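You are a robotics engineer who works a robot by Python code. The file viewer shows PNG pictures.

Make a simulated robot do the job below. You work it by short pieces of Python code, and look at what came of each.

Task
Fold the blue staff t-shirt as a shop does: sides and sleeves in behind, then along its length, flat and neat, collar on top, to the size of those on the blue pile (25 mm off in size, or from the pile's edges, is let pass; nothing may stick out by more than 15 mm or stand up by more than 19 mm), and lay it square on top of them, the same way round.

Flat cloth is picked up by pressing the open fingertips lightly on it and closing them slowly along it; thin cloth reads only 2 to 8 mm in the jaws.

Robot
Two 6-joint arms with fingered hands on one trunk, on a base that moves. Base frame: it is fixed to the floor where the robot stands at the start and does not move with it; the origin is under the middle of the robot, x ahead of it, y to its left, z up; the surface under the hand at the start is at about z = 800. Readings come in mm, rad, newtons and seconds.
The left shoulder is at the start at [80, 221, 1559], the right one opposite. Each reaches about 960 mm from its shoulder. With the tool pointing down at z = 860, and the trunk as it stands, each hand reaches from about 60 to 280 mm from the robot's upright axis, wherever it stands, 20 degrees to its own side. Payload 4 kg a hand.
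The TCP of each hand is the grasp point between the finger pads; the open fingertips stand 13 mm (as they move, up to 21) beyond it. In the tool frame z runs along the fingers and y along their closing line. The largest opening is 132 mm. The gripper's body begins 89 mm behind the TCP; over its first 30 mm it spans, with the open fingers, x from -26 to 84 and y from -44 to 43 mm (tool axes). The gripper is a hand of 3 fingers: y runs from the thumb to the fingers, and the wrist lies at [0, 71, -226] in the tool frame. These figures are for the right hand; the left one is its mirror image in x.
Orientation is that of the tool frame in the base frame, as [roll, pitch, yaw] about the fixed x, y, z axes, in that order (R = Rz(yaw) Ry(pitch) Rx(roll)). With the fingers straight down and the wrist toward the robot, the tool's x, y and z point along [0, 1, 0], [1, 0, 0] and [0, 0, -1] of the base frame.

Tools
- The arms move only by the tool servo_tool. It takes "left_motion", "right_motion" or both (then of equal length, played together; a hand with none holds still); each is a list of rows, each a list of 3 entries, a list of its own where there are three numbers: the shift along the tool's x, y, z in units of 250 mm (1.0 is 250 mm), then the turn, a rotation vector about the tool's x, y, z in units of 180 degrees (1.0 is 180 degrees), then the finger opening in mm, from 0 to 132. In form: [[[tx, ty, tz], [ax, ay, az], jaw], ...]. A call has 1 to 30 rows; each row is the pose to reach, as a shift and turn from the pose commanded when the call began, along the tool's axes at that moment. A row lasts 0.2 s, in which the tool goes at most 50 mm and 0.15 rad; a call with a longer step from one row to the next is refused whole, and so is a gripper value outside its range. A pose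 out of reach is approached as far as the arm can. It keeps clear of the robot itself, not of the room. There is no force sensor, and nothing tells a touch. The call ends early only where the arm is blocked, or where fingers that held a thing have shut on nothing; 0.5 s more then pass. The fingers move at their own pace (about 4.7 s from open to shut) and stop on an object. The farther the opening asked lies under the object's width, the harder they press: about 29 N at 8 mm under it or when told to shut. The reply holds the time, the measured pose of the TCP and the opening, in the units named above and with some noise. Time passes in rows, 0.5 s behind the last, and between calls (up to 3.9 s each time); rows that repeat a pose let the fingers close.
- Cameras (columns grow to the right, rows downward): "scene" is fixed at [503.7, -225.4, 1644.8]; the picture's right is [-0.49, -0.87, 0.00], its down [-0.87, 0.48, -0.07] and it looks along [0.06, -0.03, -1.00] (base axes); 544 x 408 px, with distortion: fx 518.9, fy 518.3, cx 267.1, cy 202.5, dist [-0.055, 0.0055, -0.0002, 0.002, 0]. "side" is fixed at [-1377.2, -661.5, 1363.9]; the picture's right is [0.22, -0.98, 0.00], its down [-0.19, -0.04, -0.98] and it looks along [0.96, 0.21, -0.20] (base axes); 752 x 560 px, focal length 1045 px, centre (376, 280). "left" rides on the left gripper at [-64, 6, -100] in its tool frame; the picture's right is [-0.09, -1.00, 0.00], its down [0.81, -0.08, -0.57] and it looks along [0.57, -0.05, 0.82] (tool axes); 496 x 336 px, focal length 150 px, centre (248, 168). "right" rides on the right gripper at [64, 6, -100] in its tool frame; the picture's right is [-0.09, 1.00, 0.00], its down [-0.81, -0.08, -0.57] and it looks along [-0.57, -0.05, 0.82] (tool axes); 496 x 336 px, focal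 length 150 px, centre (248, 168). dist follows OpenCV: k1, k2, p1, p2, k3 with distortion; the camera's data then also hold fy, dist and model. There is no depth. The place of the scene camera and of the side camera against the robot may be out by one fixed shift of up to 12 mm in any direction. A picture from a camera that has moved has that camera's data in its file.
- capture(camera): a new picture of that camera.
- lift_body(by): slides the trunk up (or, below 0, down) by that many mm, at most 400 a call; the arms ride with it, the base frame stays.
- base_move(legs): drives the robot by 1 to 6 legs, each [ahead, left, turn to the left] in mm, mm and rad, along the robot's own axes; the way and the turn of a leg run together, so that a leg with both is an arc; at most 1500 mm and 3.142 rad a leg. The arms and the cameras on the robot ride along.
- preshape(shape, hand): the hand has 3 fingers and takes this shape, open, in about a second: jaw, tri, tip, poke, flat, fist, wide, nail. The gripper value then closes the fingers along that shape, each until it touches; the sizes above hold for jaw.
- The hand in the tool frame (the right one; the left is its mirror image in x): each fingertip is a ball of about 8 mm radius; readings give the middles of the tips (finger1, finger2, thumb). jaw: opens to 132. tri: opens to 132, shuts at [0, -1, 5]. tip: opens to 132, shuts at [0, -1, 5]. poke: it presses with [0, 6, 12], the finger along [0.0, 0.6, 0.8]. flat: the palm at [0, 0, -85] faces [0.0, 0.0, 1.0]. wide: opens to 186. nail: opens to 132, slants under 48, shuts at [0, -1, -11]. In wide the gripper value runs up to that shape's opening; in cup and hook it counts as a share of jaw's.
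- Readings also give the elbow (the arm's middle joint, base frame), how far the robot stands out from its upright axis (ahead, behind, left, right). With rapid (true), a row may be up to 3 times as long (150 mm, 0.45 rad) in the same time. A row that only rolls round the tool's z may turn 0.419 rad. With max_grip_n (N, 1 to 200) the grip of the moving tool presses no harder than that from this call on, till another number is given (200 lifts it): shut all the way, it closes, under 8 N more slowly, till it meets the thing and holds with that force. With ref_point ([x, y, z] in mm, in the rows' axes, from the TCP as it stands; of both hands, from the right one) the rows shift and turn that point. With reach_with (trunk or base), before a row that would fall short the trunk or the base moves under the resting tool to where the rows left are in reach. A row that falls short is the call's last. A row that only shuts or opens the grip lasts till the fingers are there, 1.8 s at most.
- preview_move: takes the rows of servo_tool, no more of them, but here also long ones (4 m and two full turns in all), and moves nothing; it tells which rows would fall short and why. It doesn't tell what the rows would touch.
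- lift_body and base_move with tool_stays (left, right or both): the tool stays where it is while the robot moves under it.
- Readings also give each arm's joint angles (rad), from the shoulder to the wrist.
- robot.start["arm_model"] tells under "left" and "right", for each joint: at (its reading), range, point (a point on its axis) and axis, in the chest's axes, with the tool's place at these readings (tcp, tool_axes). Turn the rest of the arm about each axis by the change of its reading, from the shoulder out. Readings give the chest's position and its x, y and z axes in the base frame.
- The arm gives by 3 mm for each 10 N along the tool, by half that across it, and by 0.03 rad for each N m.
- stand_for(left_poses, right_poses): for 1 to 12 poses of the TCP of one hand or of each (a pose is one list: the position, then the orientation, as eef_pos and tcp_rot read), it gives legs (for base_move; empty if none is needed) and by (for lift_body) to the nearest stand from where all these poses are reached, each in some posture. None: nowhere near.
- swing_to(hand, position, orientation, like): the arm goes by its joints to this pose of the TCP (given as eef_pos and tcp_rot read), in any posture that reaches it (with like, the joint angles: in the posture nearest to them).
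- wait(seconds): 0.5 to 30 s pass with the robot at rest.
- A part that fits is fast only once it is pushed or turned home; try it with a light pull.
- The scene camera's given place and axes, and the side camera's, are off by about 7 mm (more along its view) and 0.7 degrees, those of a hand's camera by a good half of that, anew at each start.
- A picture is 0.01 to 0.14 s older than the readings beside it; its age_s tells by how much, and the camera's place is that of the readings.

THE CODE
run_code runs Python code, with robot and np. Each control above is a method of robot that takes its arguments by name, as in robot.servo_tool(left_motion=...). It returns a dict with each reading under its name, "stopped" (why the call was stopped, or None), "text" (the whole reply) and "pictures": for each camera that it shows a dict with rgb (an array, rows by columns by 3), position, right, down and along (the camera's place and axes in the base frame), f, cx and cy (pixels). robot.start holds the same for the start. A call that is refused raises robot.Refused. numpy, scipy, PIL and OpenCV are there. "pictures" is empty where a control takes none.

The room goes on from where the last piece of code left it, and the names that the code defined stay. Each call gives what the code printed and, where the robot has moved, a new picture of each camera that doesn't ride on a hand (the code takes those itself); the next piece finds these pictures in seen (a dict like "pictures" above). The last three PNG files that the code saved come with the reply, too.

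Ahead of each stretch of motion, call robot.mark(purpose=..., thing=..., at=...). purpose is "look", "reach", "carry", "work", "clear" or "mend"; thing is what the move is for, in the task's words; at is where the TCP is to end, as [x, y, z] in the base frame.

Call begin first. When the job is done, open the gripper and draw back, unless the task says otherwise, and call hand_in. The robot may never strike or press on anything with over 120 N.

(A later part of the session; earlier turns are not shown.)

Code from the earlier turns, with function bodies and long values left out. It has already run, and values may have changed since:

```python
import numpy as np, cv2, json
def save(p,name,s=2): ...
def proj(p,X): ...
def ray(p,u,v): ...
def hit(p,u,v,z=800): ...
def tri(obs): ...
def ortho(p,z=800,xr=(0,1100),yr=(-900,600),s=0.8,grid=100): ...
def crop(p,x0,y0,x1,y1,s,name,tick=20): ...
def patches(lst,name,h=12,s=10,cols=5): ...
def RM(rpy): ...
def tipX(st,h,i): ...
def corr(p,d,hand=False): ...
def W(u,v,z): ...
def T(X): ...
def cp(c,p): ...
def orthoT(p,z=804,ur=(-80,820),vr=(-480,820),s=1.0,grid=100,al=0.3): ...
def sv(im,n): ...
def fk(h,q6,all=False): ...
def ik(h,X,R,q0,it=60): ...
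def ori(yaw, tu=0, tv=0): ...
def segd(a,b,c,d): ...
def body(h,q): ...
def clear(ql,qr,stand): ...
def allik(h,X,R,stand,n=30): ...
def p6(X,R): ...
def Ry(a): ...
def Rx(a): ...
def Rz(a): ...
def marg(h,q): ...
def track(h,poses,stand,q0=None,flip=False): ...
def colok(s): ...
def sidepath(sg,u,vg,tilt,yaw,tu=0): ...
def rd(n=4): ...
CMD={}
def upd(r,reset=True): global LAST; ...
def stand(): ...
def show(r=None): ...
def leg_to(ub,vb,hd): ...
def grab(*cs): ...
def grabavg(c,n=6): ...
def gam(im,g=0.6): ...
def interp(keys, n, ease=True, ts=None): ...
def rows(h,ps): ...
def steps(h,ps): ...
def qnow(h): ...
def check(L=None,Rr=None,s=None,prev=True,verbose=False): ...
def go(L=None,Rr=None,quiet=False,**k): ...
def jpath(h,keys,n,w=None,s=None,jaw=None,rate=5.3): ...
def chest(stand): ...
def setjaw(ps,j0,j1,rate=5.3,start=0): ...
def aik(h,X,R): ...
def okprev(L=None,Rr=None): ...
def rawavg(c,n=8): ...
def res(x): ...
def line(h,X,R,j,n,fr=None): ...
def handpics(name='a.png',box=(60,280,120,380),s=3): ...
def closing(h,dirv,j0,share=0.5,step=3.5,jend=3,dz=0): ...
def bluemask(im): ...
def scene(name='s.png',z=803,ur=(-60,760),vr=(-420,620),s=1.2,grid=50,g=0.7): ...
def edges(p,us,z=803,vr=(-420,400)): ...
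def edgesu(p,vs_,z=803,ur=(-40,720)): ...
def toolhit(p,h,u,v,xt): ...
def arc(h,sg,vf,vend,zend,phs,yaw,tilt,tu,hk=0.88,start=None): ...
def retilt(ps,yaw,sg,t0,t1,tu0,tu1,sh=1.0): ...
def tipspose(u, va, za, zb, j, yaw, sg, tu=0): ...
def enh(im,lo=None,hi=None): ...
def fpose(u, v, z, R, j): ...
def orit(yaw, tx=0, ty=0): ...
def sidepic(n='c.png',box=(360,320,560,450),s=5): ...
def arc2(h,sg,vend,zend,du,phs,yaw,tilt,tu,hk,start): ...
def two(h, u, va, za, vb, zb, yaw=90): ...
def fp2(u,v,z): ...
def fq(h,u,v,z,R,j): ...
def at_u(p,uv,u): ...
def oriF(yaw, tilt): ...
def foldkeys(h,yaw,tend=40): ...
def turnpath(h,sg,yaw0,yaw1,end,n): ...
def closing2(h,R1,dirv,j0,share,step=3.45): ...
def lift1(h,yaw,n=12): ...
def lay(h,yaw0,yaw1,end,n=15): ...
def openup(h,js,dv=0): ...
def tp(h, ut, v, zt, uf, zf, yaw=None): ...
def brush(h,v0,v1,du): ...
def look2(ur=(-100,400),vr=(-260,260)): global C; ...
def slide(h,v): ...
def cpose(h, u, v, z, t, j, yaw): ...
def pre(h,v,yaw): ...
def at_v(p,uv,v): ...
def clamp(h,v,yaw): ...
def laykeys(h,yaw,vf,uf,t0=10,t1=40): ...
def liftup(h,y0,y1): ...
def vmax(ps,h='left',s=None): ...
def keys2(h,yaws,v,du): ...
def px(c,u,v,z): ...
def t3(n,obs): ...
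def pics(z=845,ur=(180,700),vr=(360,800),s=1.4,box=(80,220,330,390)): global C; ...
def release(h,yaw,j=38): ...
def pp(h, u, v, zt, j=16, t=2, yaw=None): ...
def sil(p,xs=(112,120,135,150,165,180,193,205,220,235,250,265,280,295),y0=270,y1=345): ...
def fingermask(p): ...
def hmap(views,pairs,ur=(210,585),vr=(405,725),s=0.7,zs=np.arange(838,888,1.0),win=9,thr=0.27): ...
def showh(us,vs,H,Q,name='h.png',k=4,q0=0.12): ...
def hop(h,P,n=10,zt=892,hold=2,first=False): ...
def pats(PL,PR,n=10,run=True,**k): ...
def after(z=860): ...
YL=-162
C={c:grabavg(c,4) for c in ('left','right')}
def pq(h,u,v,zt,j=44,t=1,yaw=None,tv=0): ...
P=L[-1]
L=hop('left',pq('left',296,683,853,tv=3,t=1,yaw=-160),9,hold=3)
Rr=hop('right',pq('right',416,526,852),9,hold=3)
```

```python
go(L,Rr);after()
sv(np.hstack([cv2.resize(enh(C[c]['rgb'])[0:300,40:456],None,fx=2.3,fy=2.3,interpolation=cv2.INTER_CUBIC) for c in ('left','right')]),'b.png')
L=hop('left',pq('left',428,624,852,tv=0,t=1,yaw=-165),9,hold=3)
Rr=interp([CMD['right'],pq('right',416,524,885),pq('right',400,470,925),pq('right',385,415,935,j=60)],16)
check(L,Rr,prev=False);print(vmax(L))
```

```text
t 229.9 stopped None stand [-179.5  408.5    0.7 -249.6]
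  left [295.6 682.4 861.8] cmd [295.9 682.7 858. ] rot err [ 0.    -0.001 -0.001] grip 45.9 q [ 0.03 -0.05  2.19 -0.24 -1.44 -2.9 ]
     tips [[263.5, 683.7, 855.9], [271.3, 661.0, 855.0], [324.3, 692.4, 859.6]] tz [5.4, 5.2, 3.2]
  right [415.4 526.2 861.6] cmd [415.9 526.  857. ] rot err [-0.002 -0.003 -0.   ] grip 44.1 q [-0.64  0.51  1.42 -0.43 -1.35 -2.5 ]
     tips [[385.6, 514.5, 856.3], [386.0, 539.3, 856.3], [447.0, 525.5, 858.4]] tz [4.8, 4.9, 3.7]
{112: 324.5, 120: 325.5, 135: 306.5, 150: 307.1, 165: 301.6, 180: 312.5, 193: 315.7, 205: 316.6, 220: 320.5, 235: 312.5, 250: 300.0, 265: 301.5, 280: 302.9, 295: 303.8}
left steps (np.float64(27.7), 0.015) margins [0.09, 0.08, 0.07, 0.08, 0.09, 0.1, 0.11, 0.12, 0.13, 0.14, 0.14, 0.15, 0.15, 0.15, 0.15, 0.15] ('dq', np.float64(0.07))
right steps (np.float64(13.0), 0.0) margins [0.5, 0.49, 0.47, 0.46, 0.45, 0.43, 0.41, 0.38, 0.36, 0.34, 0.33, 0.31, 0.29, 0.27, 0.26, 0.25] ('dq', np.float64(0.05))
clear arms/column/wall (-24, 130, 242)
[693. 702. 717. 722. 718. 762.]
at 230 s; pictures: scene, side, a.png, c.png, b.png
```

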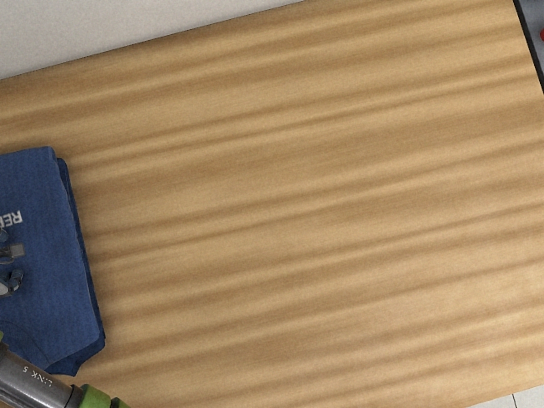

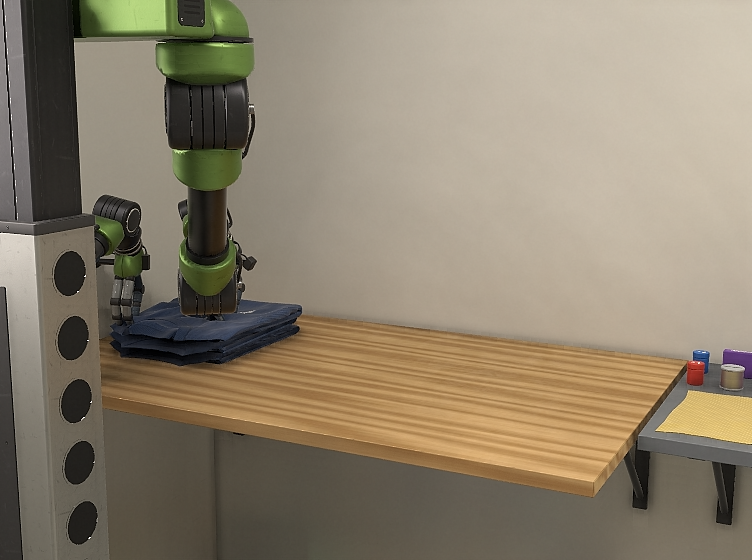

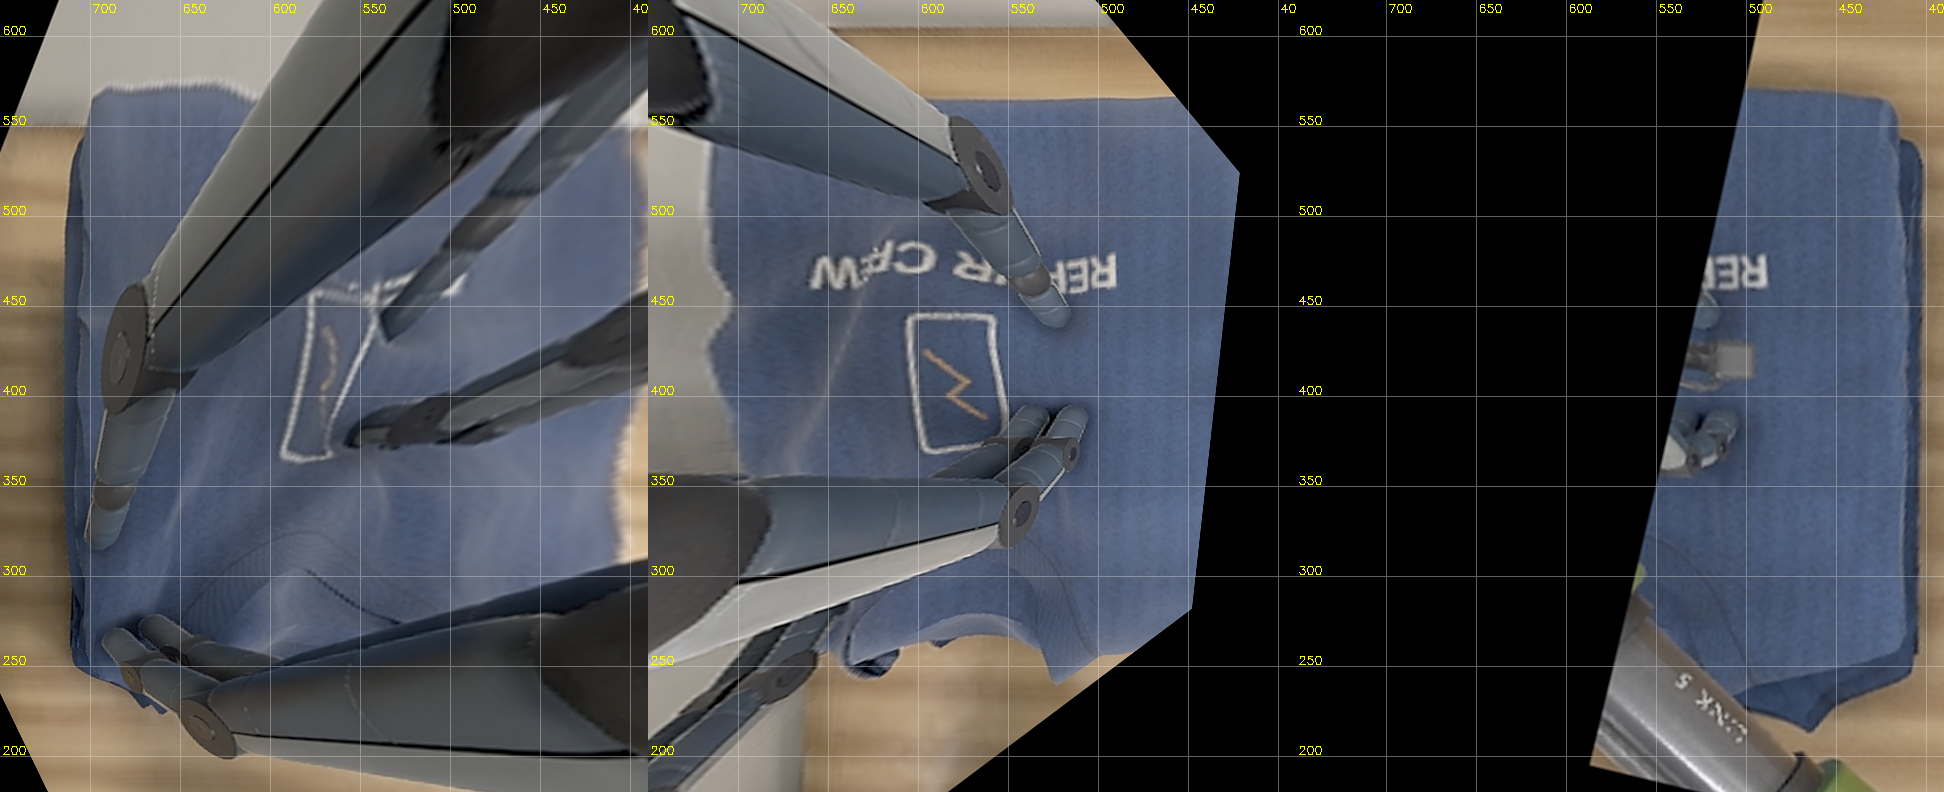

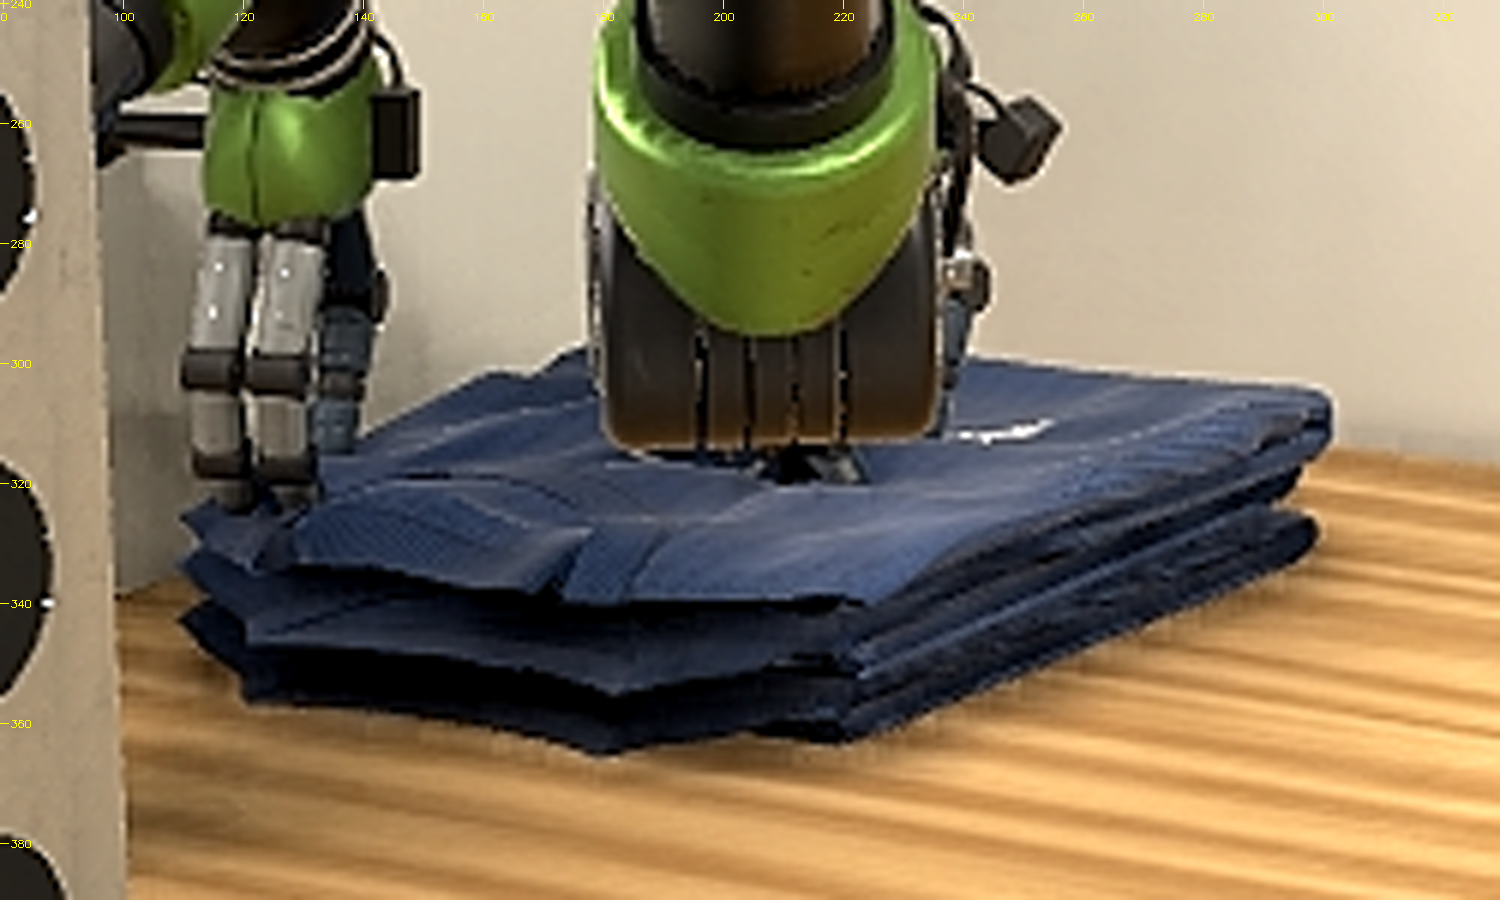

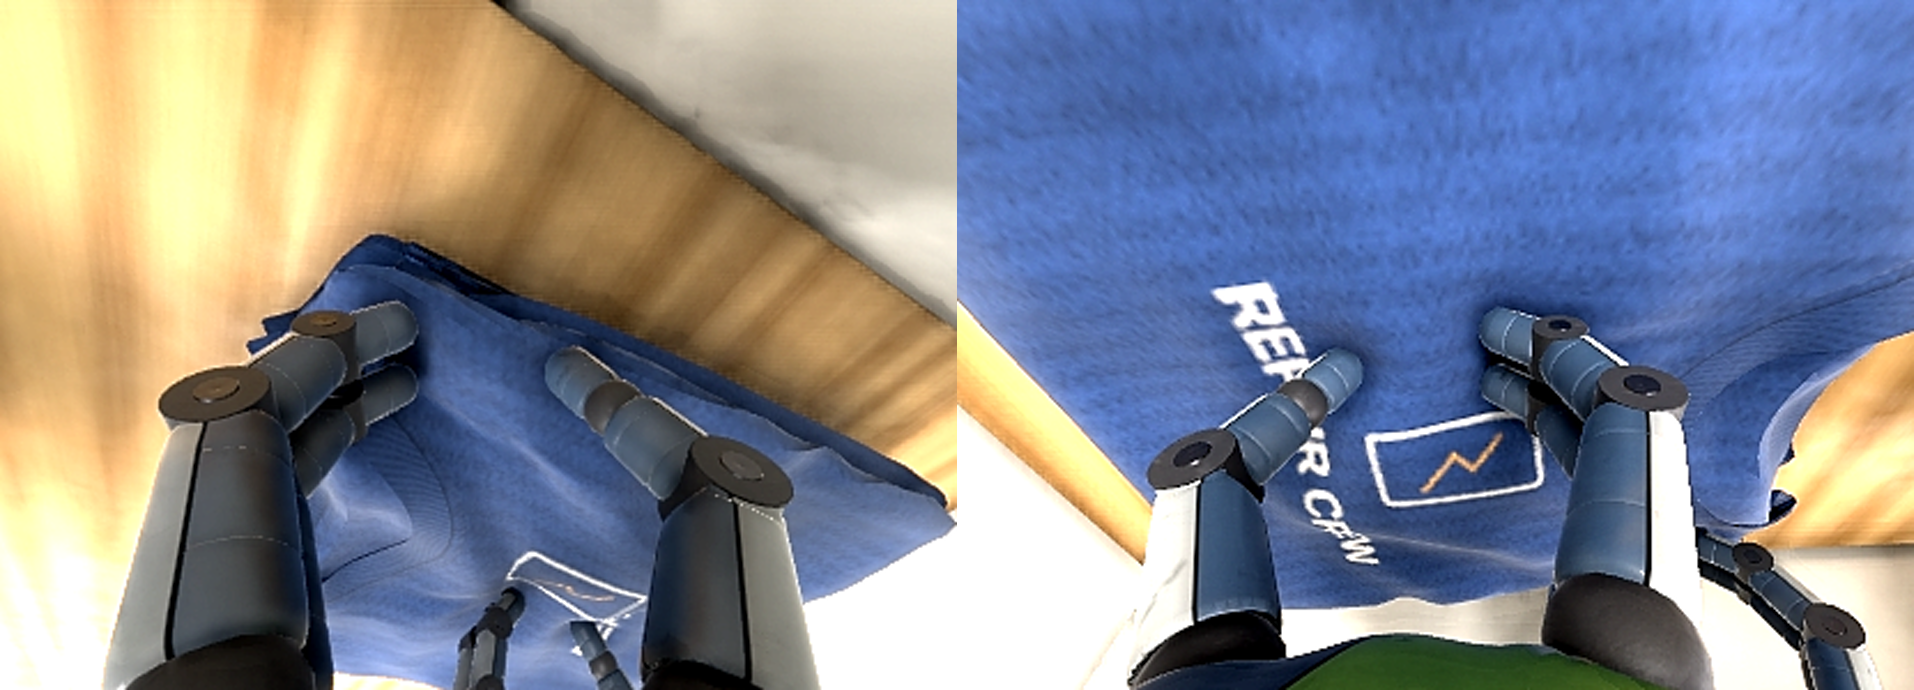

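```python
L=hop('left',pq('left',428,620,852,j=36,tv=0,t=1,yaw=-166),10,hold=3)
Rr=interp([CMD['right'],pq('right',416,524,882),pq('right',410,470,915),pq('right',400,415,940,j=60)],9)
Rr+=interp([Rr[-1],pq('right',385,405,960,j=90)],8)
check(L,Rr,prev=False);print(vmax(L))
if okprev(L,Rr):
    go(L,Rr);after();PF=dict(C)
    sv(np.hstack([cv2.resize(enh(C[c]['rgb'])[0:300,40:456],None,fx=2.3,fy=2.3,interpolation=cv2.INTER_CUBIC) for c in ('left','right')]),'b.png')
```

```text
left steps (np.float64(25.8), 0.015) margins [0.09, 0.08, 0.07, 0.07, 0.08, 0.09, 0.1, 0.11, 0.12, 0.12, 0.13, 0.13, 0.14, 0.14, 0.14, 0.14, 0.14] ('dq', np.float64(0.07))
right steps (np.float64(24.4), 0.0) margins [0.49, 0.47, 0.45, 0.4, 0.36, 0.32, 0.29, 0.26, 0.24, 0.24, 0.24, 0.23, 0.23, 0.23, 0.22, 0.22, 0.22] ('dq', np.float64(0.07))
clear arms/column/wall (27, 130, 242)
[693. 702. 717. 722. 718. 762.]
t 233.8 stopped None stand [-179.5  408.5    0.7 -249.6]
  left [427.7 619.8 860.8] cmd [427.9 620.  857. ] rot err [-0.001 -0.004 -0.   ] grip 35.6 q [-0.08  0.27  1.79 -0.21 -1.38 -2.86]
     tips [[399.7, 624.6, 855.5], [405.6, 602.4, 855.2], [453.4, 626.6, 857.0]] tz [4.9, 5.2, 4.2]
  right [384.4 404.3 965. ] cmd [384.9 405.  965. ] rot err [ 0.002 -0.002 -0.   ] grip 91.8 q [-0.48  0.41  1.93 -0.32 -1.68 -2.78]
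     tips [[331.4, 393.6, 957.3], [331.5, 417.1, 958.3], [438.1, 402.9, 961.8]] tz [6.6, 5.7, 4.3]
{112: 316.5, 120: 313.1, 135: 311.7, 150: 306.8, 165: 301.9, 180: 314.5, 193: 315.2, 205: 328.6, 220: 328.5, 235: 328.1, 250: 329.5, 265: 301.5, 280: 302.8, 295: 303.9}
at 237 s; pictures: scene, side, a.png, c.png, b.png
```

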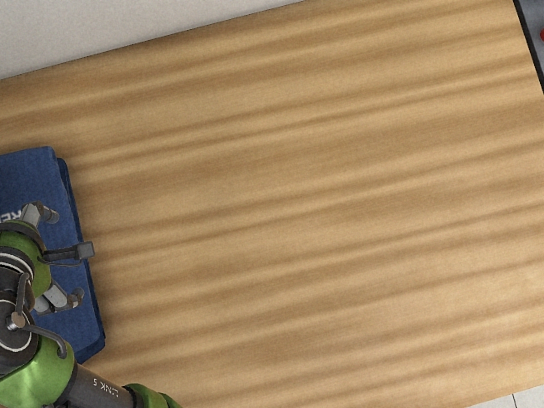

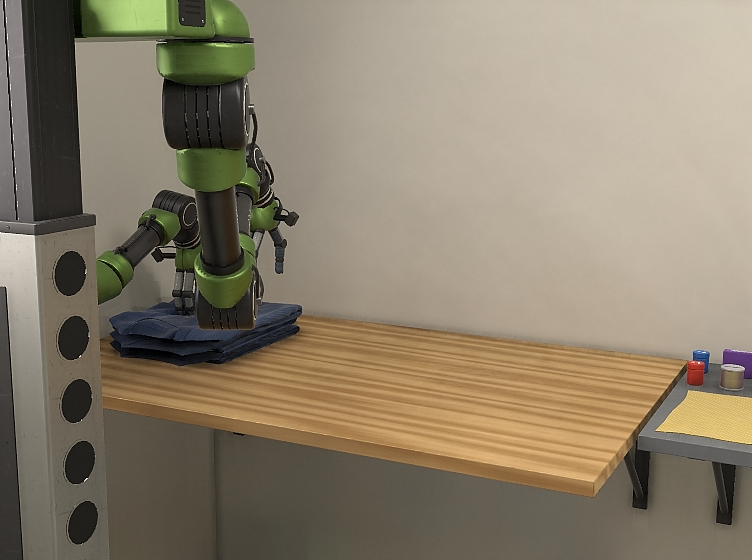

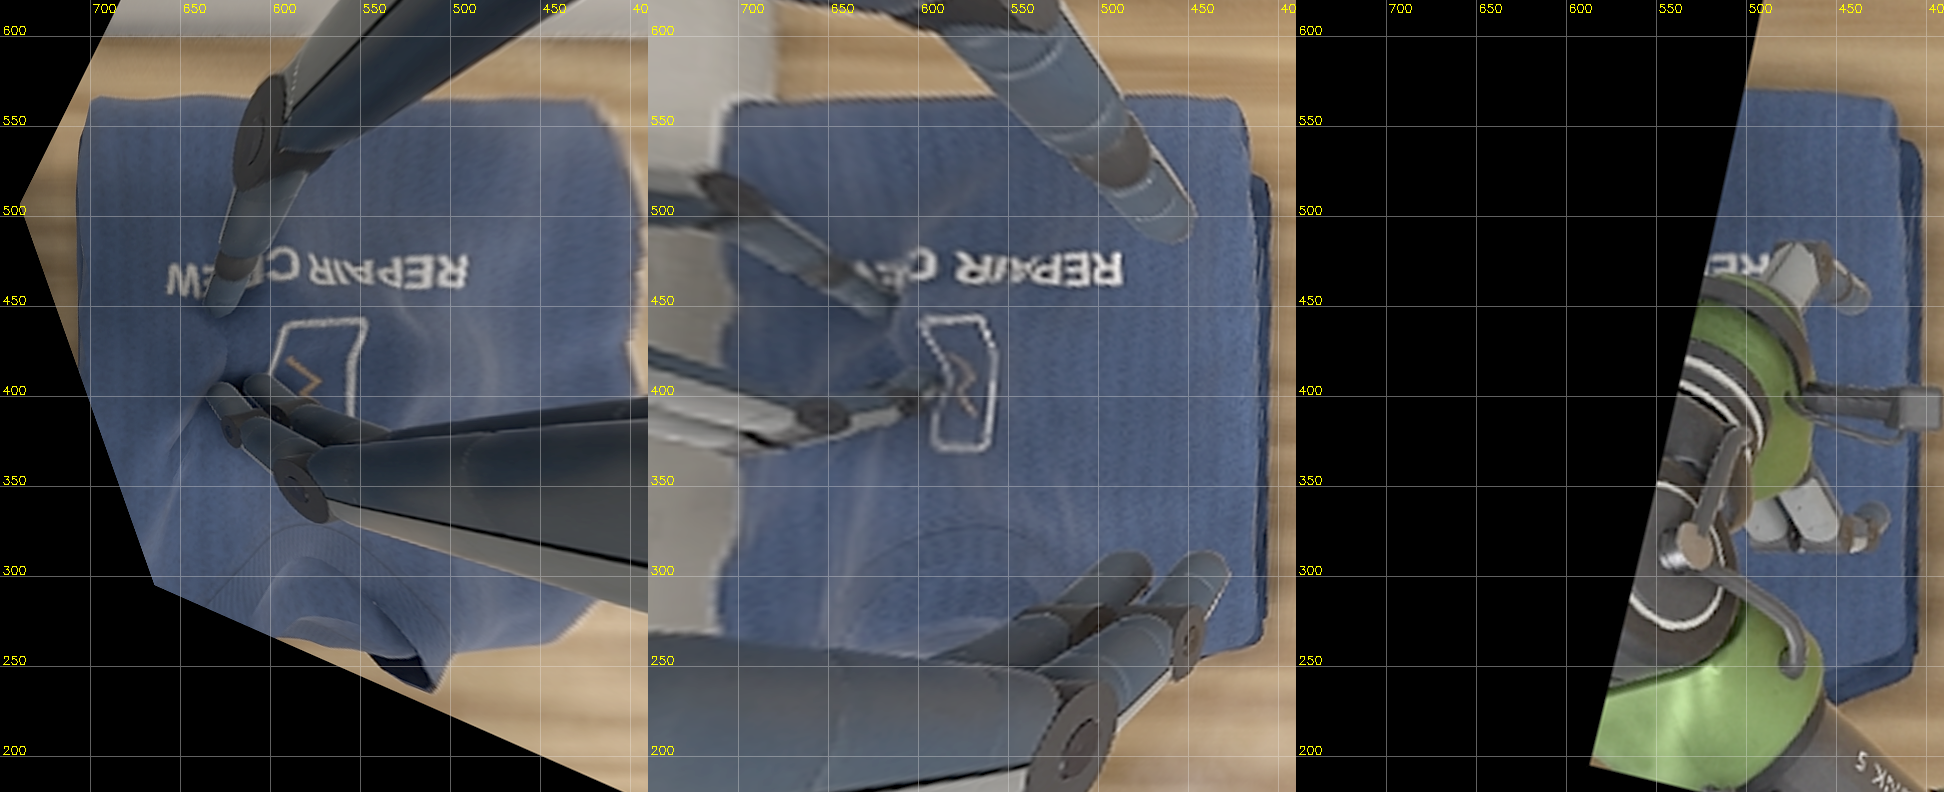

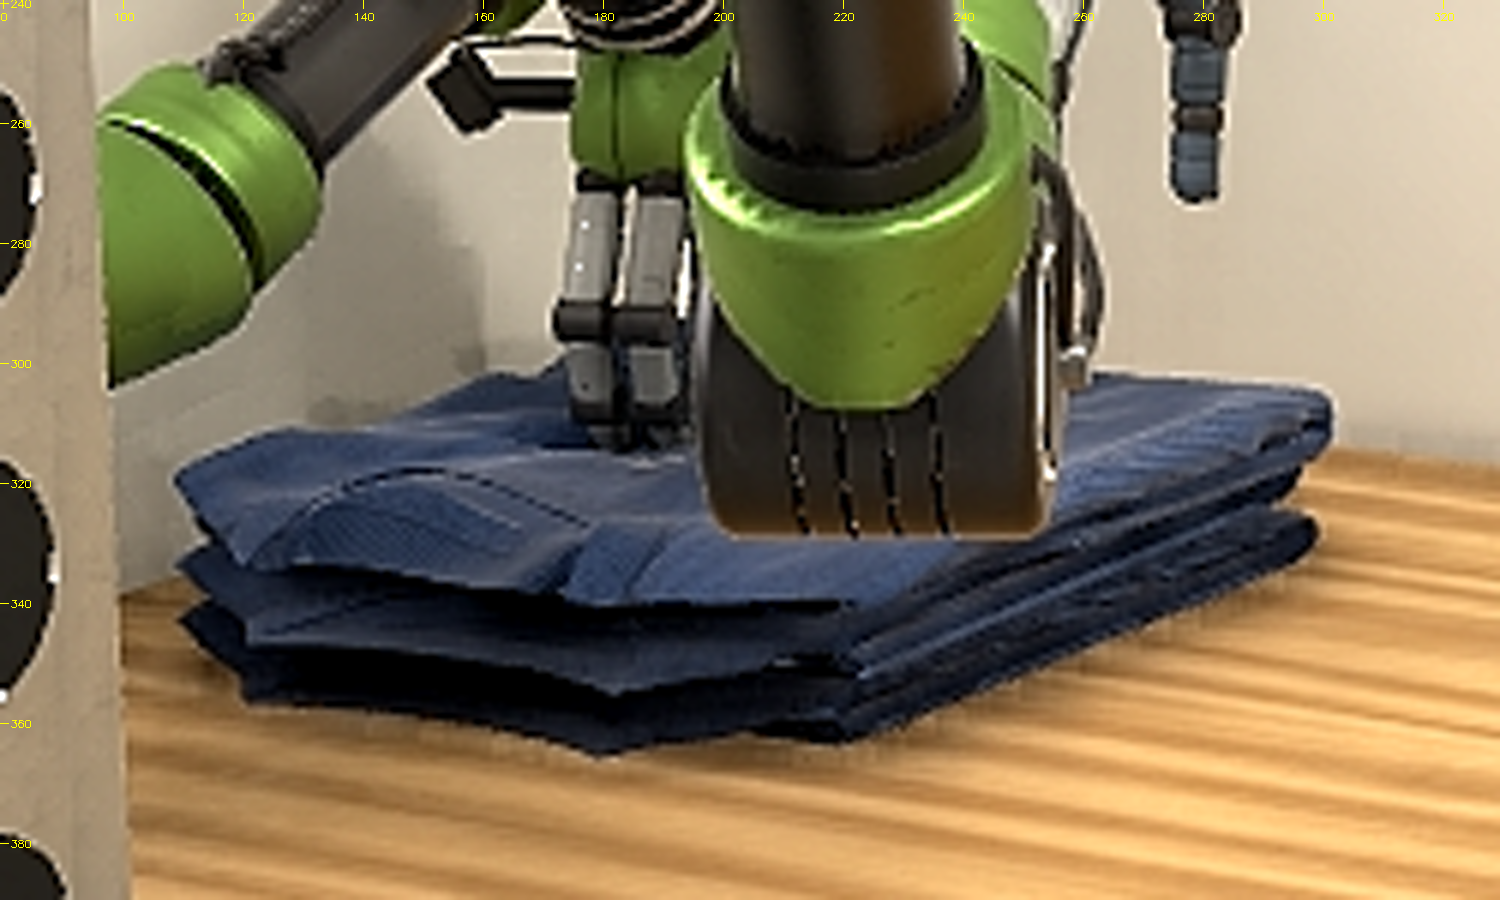

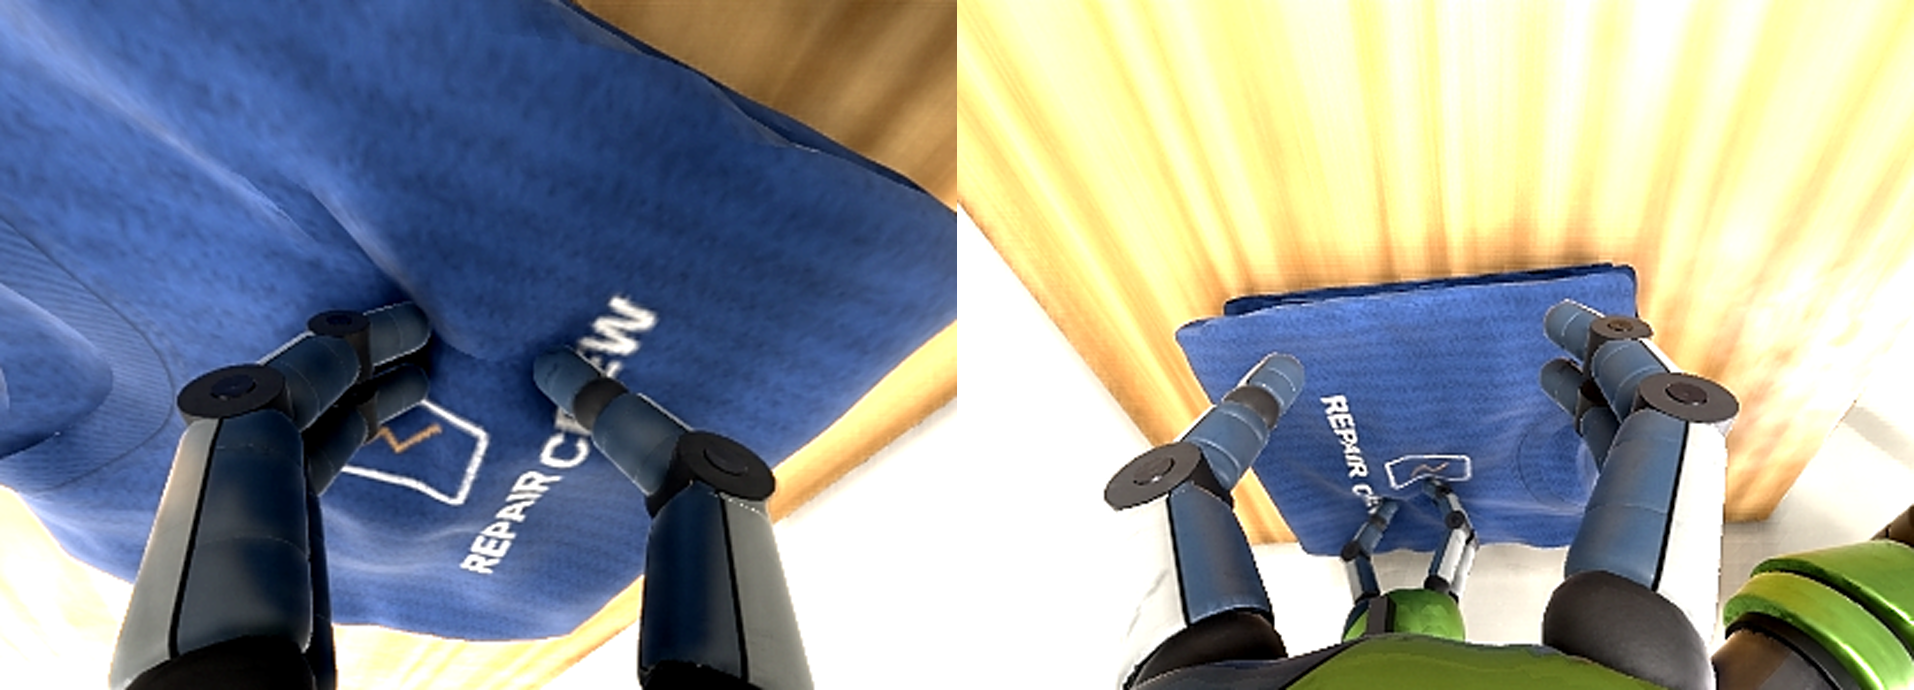

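```python
robot.mark(purpose='clear',thing='folded blue staff t-shirt on the pile',at=W(300,665,985).round().tolist())
L=interp([CMD['left'],pq('left',428,620,880,j=36,yaw=-166),pq('left',426,640,925,j=60,yaw=-163),pq('left',420,662,955,j=90,yaw=-160)],10)
check(L,None,prev=False)
if okprev(L,None):
    go(L,None);PG={c:grabavg(c,10) for c in ('left','right','scene','side')}
    L=interp([CMD['left'],pq('left',310,665,975,j=132,yaw=-159,t=4)],9);Rr=interp([CMD['right'],pq('right',290,420,975,j=132,t=4)],9)
    check(L,Rr,prev=False);print(vmax(L))
    if okprev(L,Rr):
        go(L,Rr);PH={c:grabavg(c,10) for c in ('left','right','scene','side')}
        sv(np.vstack([np.hstack([cv2.resize(enh(P[c]['rgb'])[0:280,40:456],None,fx=2.2,fy=2.2,interpolation=cv2.INTER_CUBIC) for c in ('left','right')]) for P in (PG,PH)]),'b.png')
        sv(np.hstack([gam(orthoT(P[c],z=858,ur=(180,620),vr=(390,750),s=1.8,grid=50,al=0.25),0.7) for P,c in ((PG,'left'),(PH,'left'),(PH,'right'))]),'a.png')
        crop(dict(rgb=enh(PH['side']['rgb'])),80,240,330,390,6,'c.png')
```

```text
left steps (np.float64(14.2), 0.019) margins [0.14, 0.13, 0.13, 0.13, 0.12, 0.12, 0.11, 0.11, 0.11, 0.11] ('dq', np.float64(0.04))
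clear arms/column/wall (74, 130, 242)
t 239.2 stopped None stand [-179.5  408.5    0.7 -249.7]
  left [419.8 662.  960.2] cmd [419.9 662.  960. ] rot err [0.001 0.001 0.002] grip 91.0 q [-0.    0.38  1.96 -0.22 -1.65 -2.89]
     tips [[366.2, 655.3, 953.3], [373.9, 633.3, 953.2], [471.4, 680.4, 957.3]] tz [5.9, 6.1, 3.9]
  right [384.7 404.5 965.6] cmd [384.9 405.  965. ] rot err [ 0.    -0.002 -0.   ] grip 91.8 q [-0.48  0.41  1.93 -0.32 -1.68 -2.79]
     tips [[331.8, 393.8, 958.0], [331.9, 417.3, 959.0], [438.5, 403.1, 962.2]] tz [6.6, 5.7, 4.3]
left steps (np.float64(15.1), 0.007) margins [0.1, 0.1, 0.1, 0.1, 0.09, 0.09, 0.09, 0.08, 0.08] ('dq', np.float64(0.06))
right steps (np.float64(13.2), 0.007) margins [0.22, 0.22, 0.23, 0.24, 0.24, 0.25, 0.23, 0.22, 0.21] ('dq', np.float64(0.04))
clear arms/column/wall (80, 130, 257)
[694. 695. 710. 710. 700. 749.]
t 241.4 stopped None stand [-179.5  408.5    0.7 -249.6]
  left [309.6 664.8 980.1] cmd [309.7 665.  980. ] rot err [ 0.001 -0.001 -0.001] grip 132.0 q [ 0.    0.16  2.36 -0.23 -1.78 -2.92]
     tips [[237.2, 650.0, 969.0], [245.8, 626.7, 968.7], [379.9, 691.9, 981.6]] tz [5.9, 6.8, 3.5]
  right [289.4 419.9 980. ] cmd [289.7 420.  980. ] rot err [-0.001  0.001 -0.002] grip 131.3 q [-0.64  0.26  2.21 -0.46 -1.8  -2.74]
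     tips [[215.3, 409.1, 969.1], [215.1, 432.6, 970.0], [364.1, 418.4, 981.1]] tz [5.8, 4.9, 4.0]
at 241 s; pictures: scene, side, b.png, a.png, c.png
```

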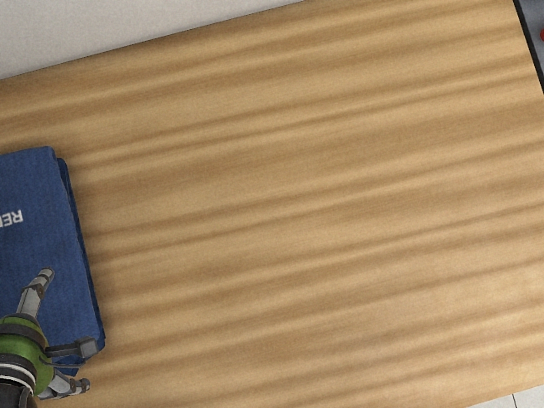

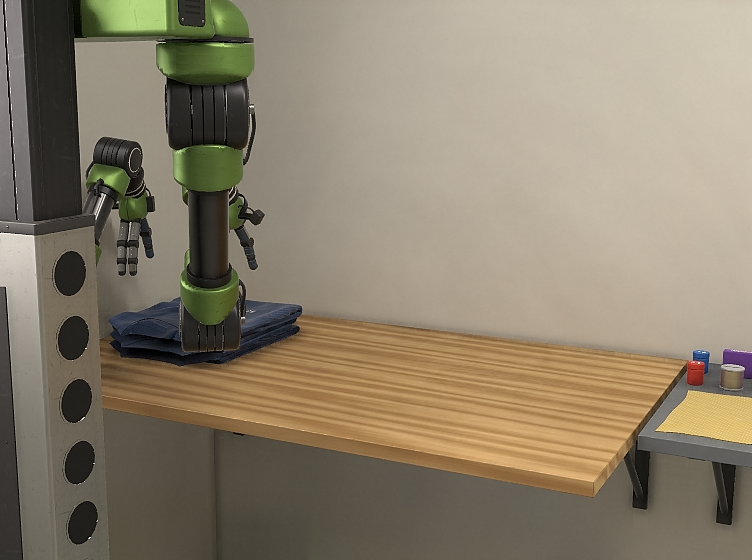

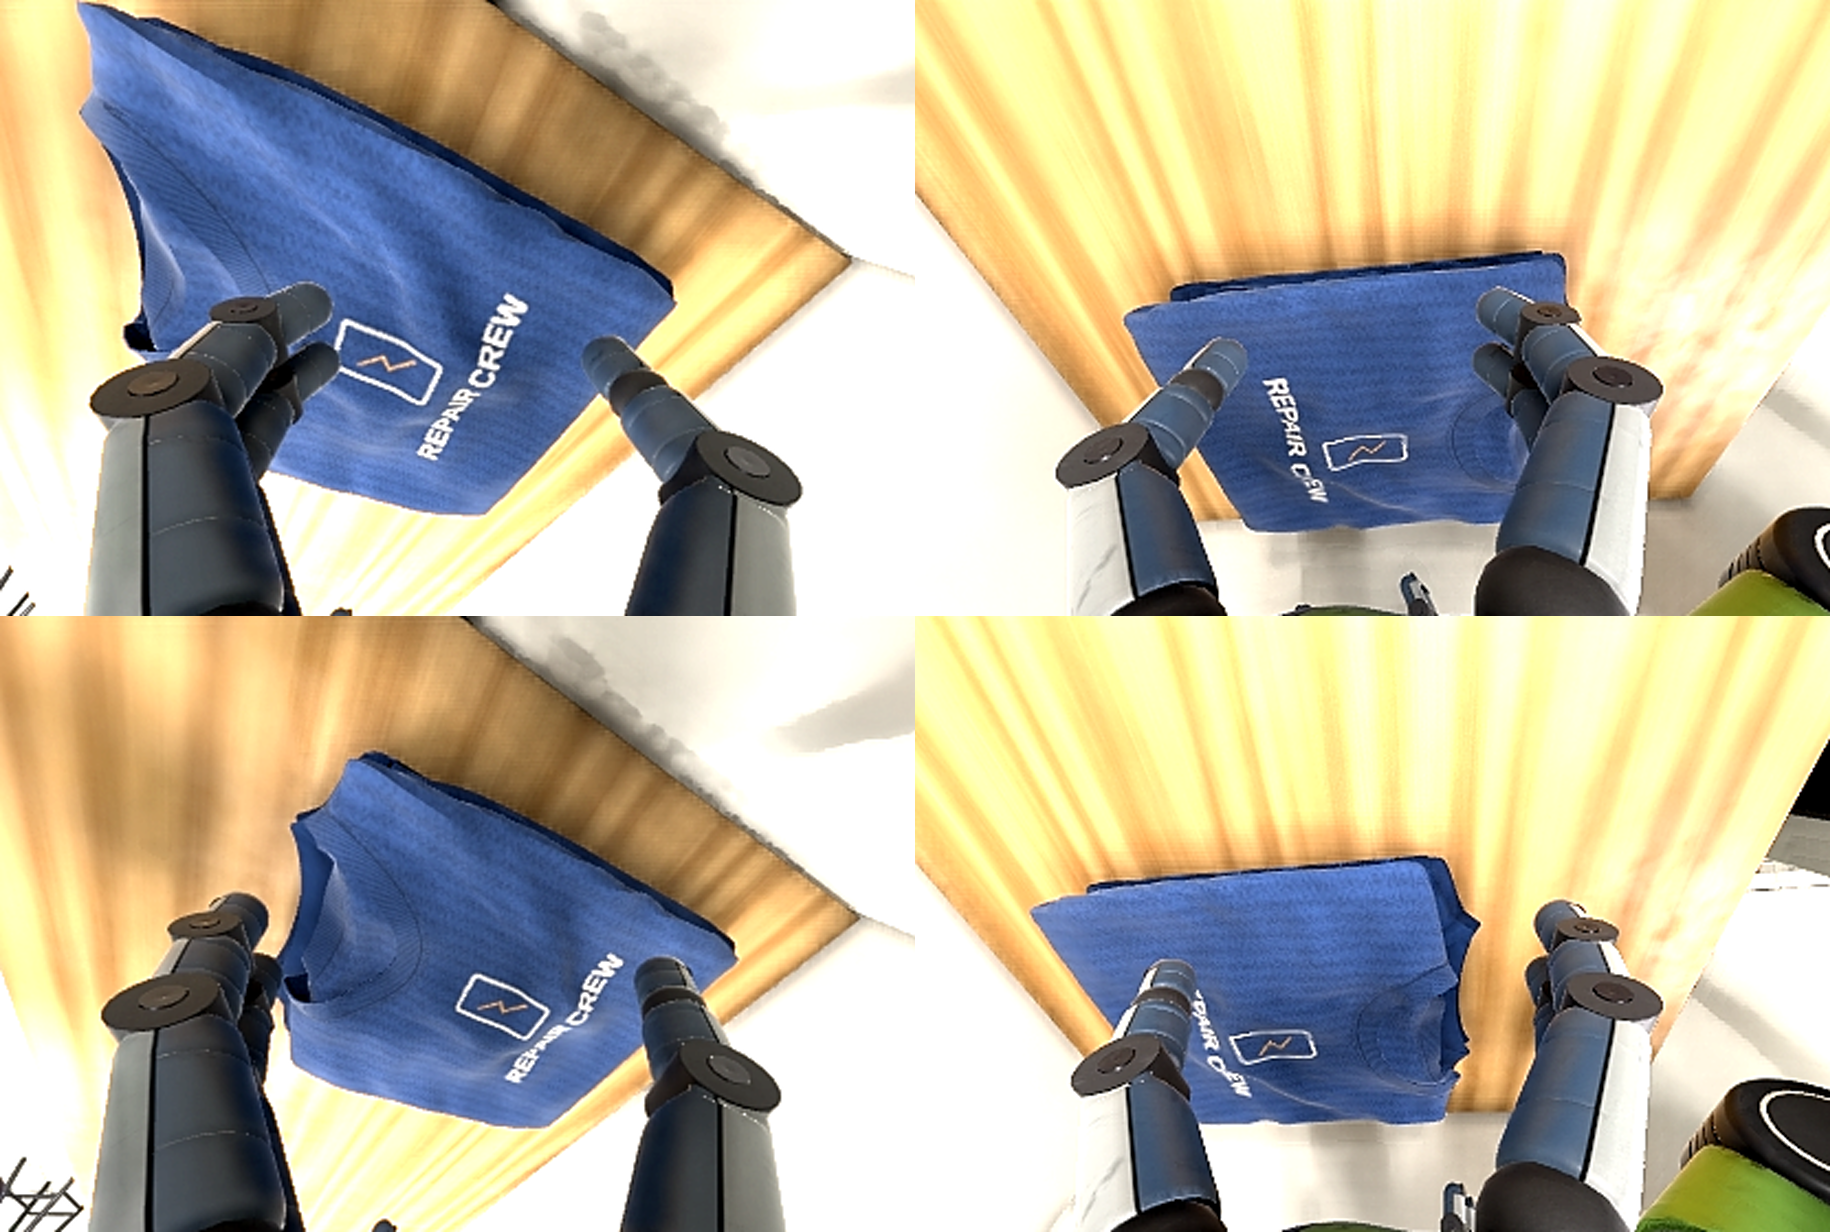

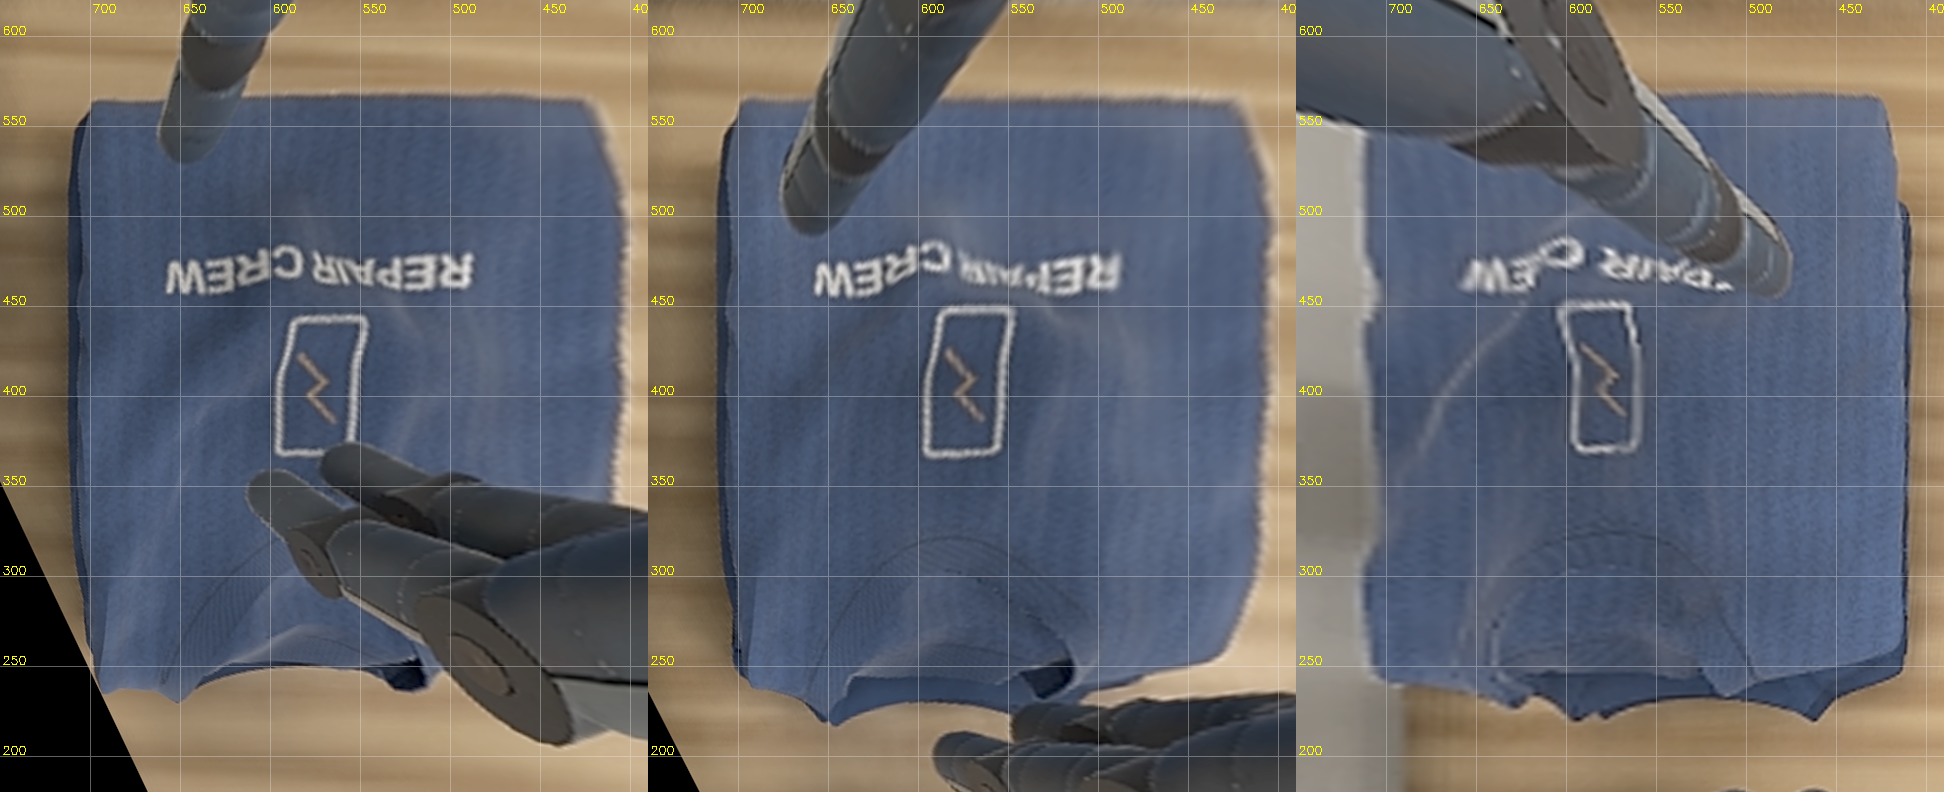

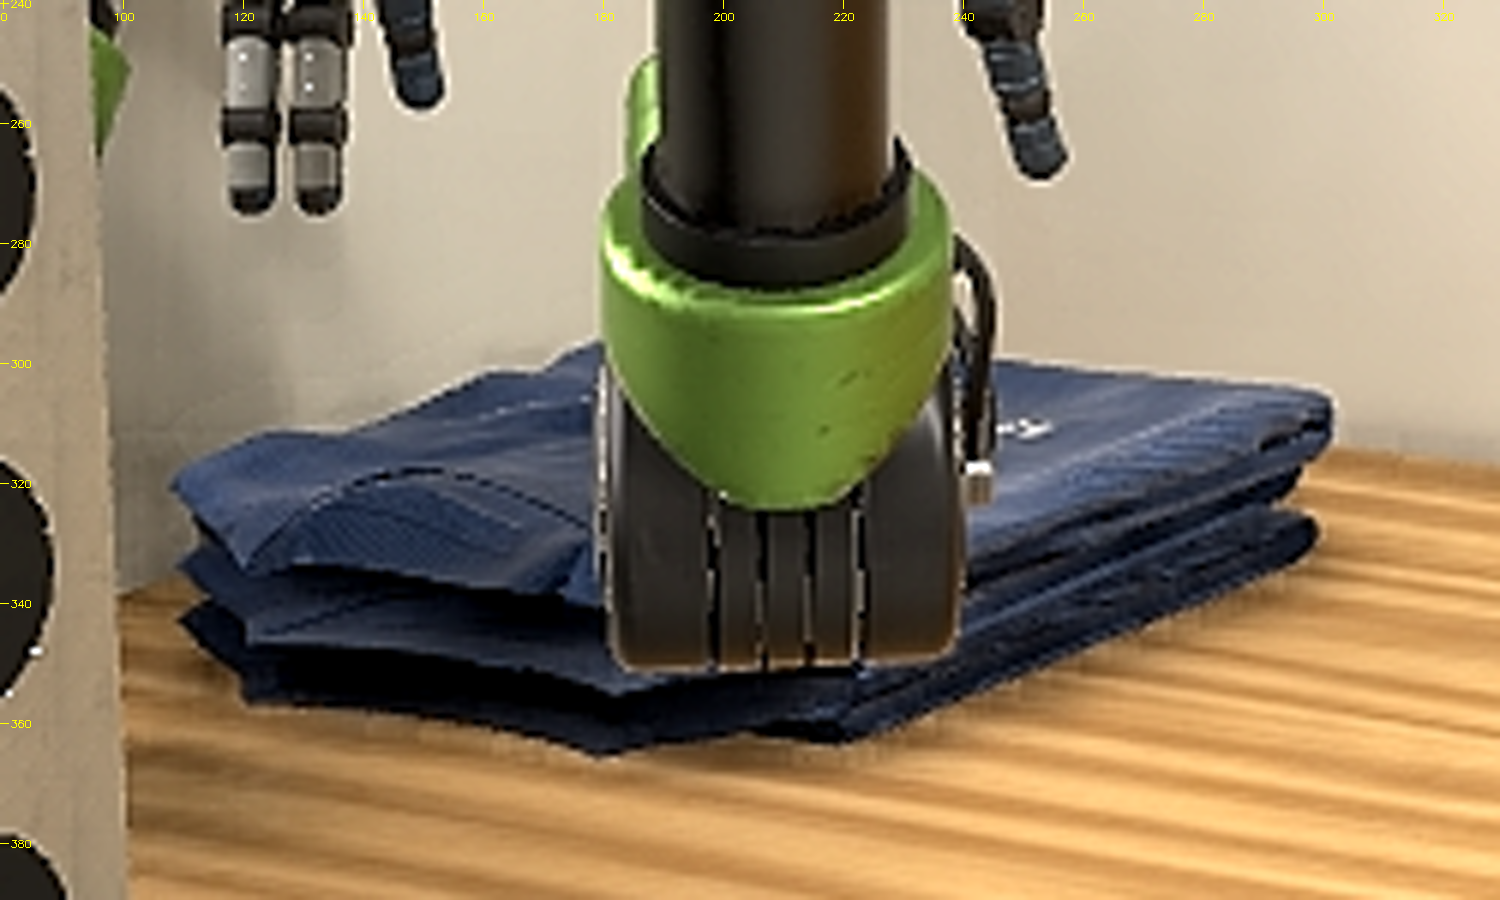

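```python
def fingermask(p):
    im=cv2.GaussianBlur(p['rgb'],(0,0),1).astype(float);s=(im[...,2]-im[...,0])/(im[...,2]+1)
    m=(s>0.33).astype(np.uint8)
    m=cv2.morphologyEx(m,cv2.MORPH_OPEN,np.ones((3,3),np.uint8))
    white=((im.min(2)>np.percentile(im[m>0].min(1),99)*0.9)&(cv2.morphologyEx(m,cv2.MORPH_CLOSE,np.ones((17,17),np.uint8))>0))
    return np.where((m>0)|white,1.,0.)
views=[PG['left'],PH['left'],PG['right'],PH['right']]
sv(np.hstack([(fingermask(p)[...,None]*p['rgb']).astype(np.uint8) for p in views]),'a.png')
us_,vs_,H,Q=hmap(views,[(0,1),(2,3)],win=5);showh(us_,vs_,H,Q,'h.png',q0=0.25)
m=(Q>0.4)&(H>845)&(us_[:,None]<560)&(us_[:,None]>255)&(vs_[None]<700)&(vs_[None]>420)
print(np.percentile(H[m],[1,10,50,90,97,99]),m.mean())
us_,vs_,H2,Q2=hmap(views,[(0,2),(1,3),(0,3),(1,2)],win=5);showh(us_,vs_,H2,Q2,'h2.png',q0=0.2)
```

```text
[849. 853. 860. 866. 867. 868.] 0.6007265073329712
at 241 s; pictures: a.png, h.png, h2.png
```

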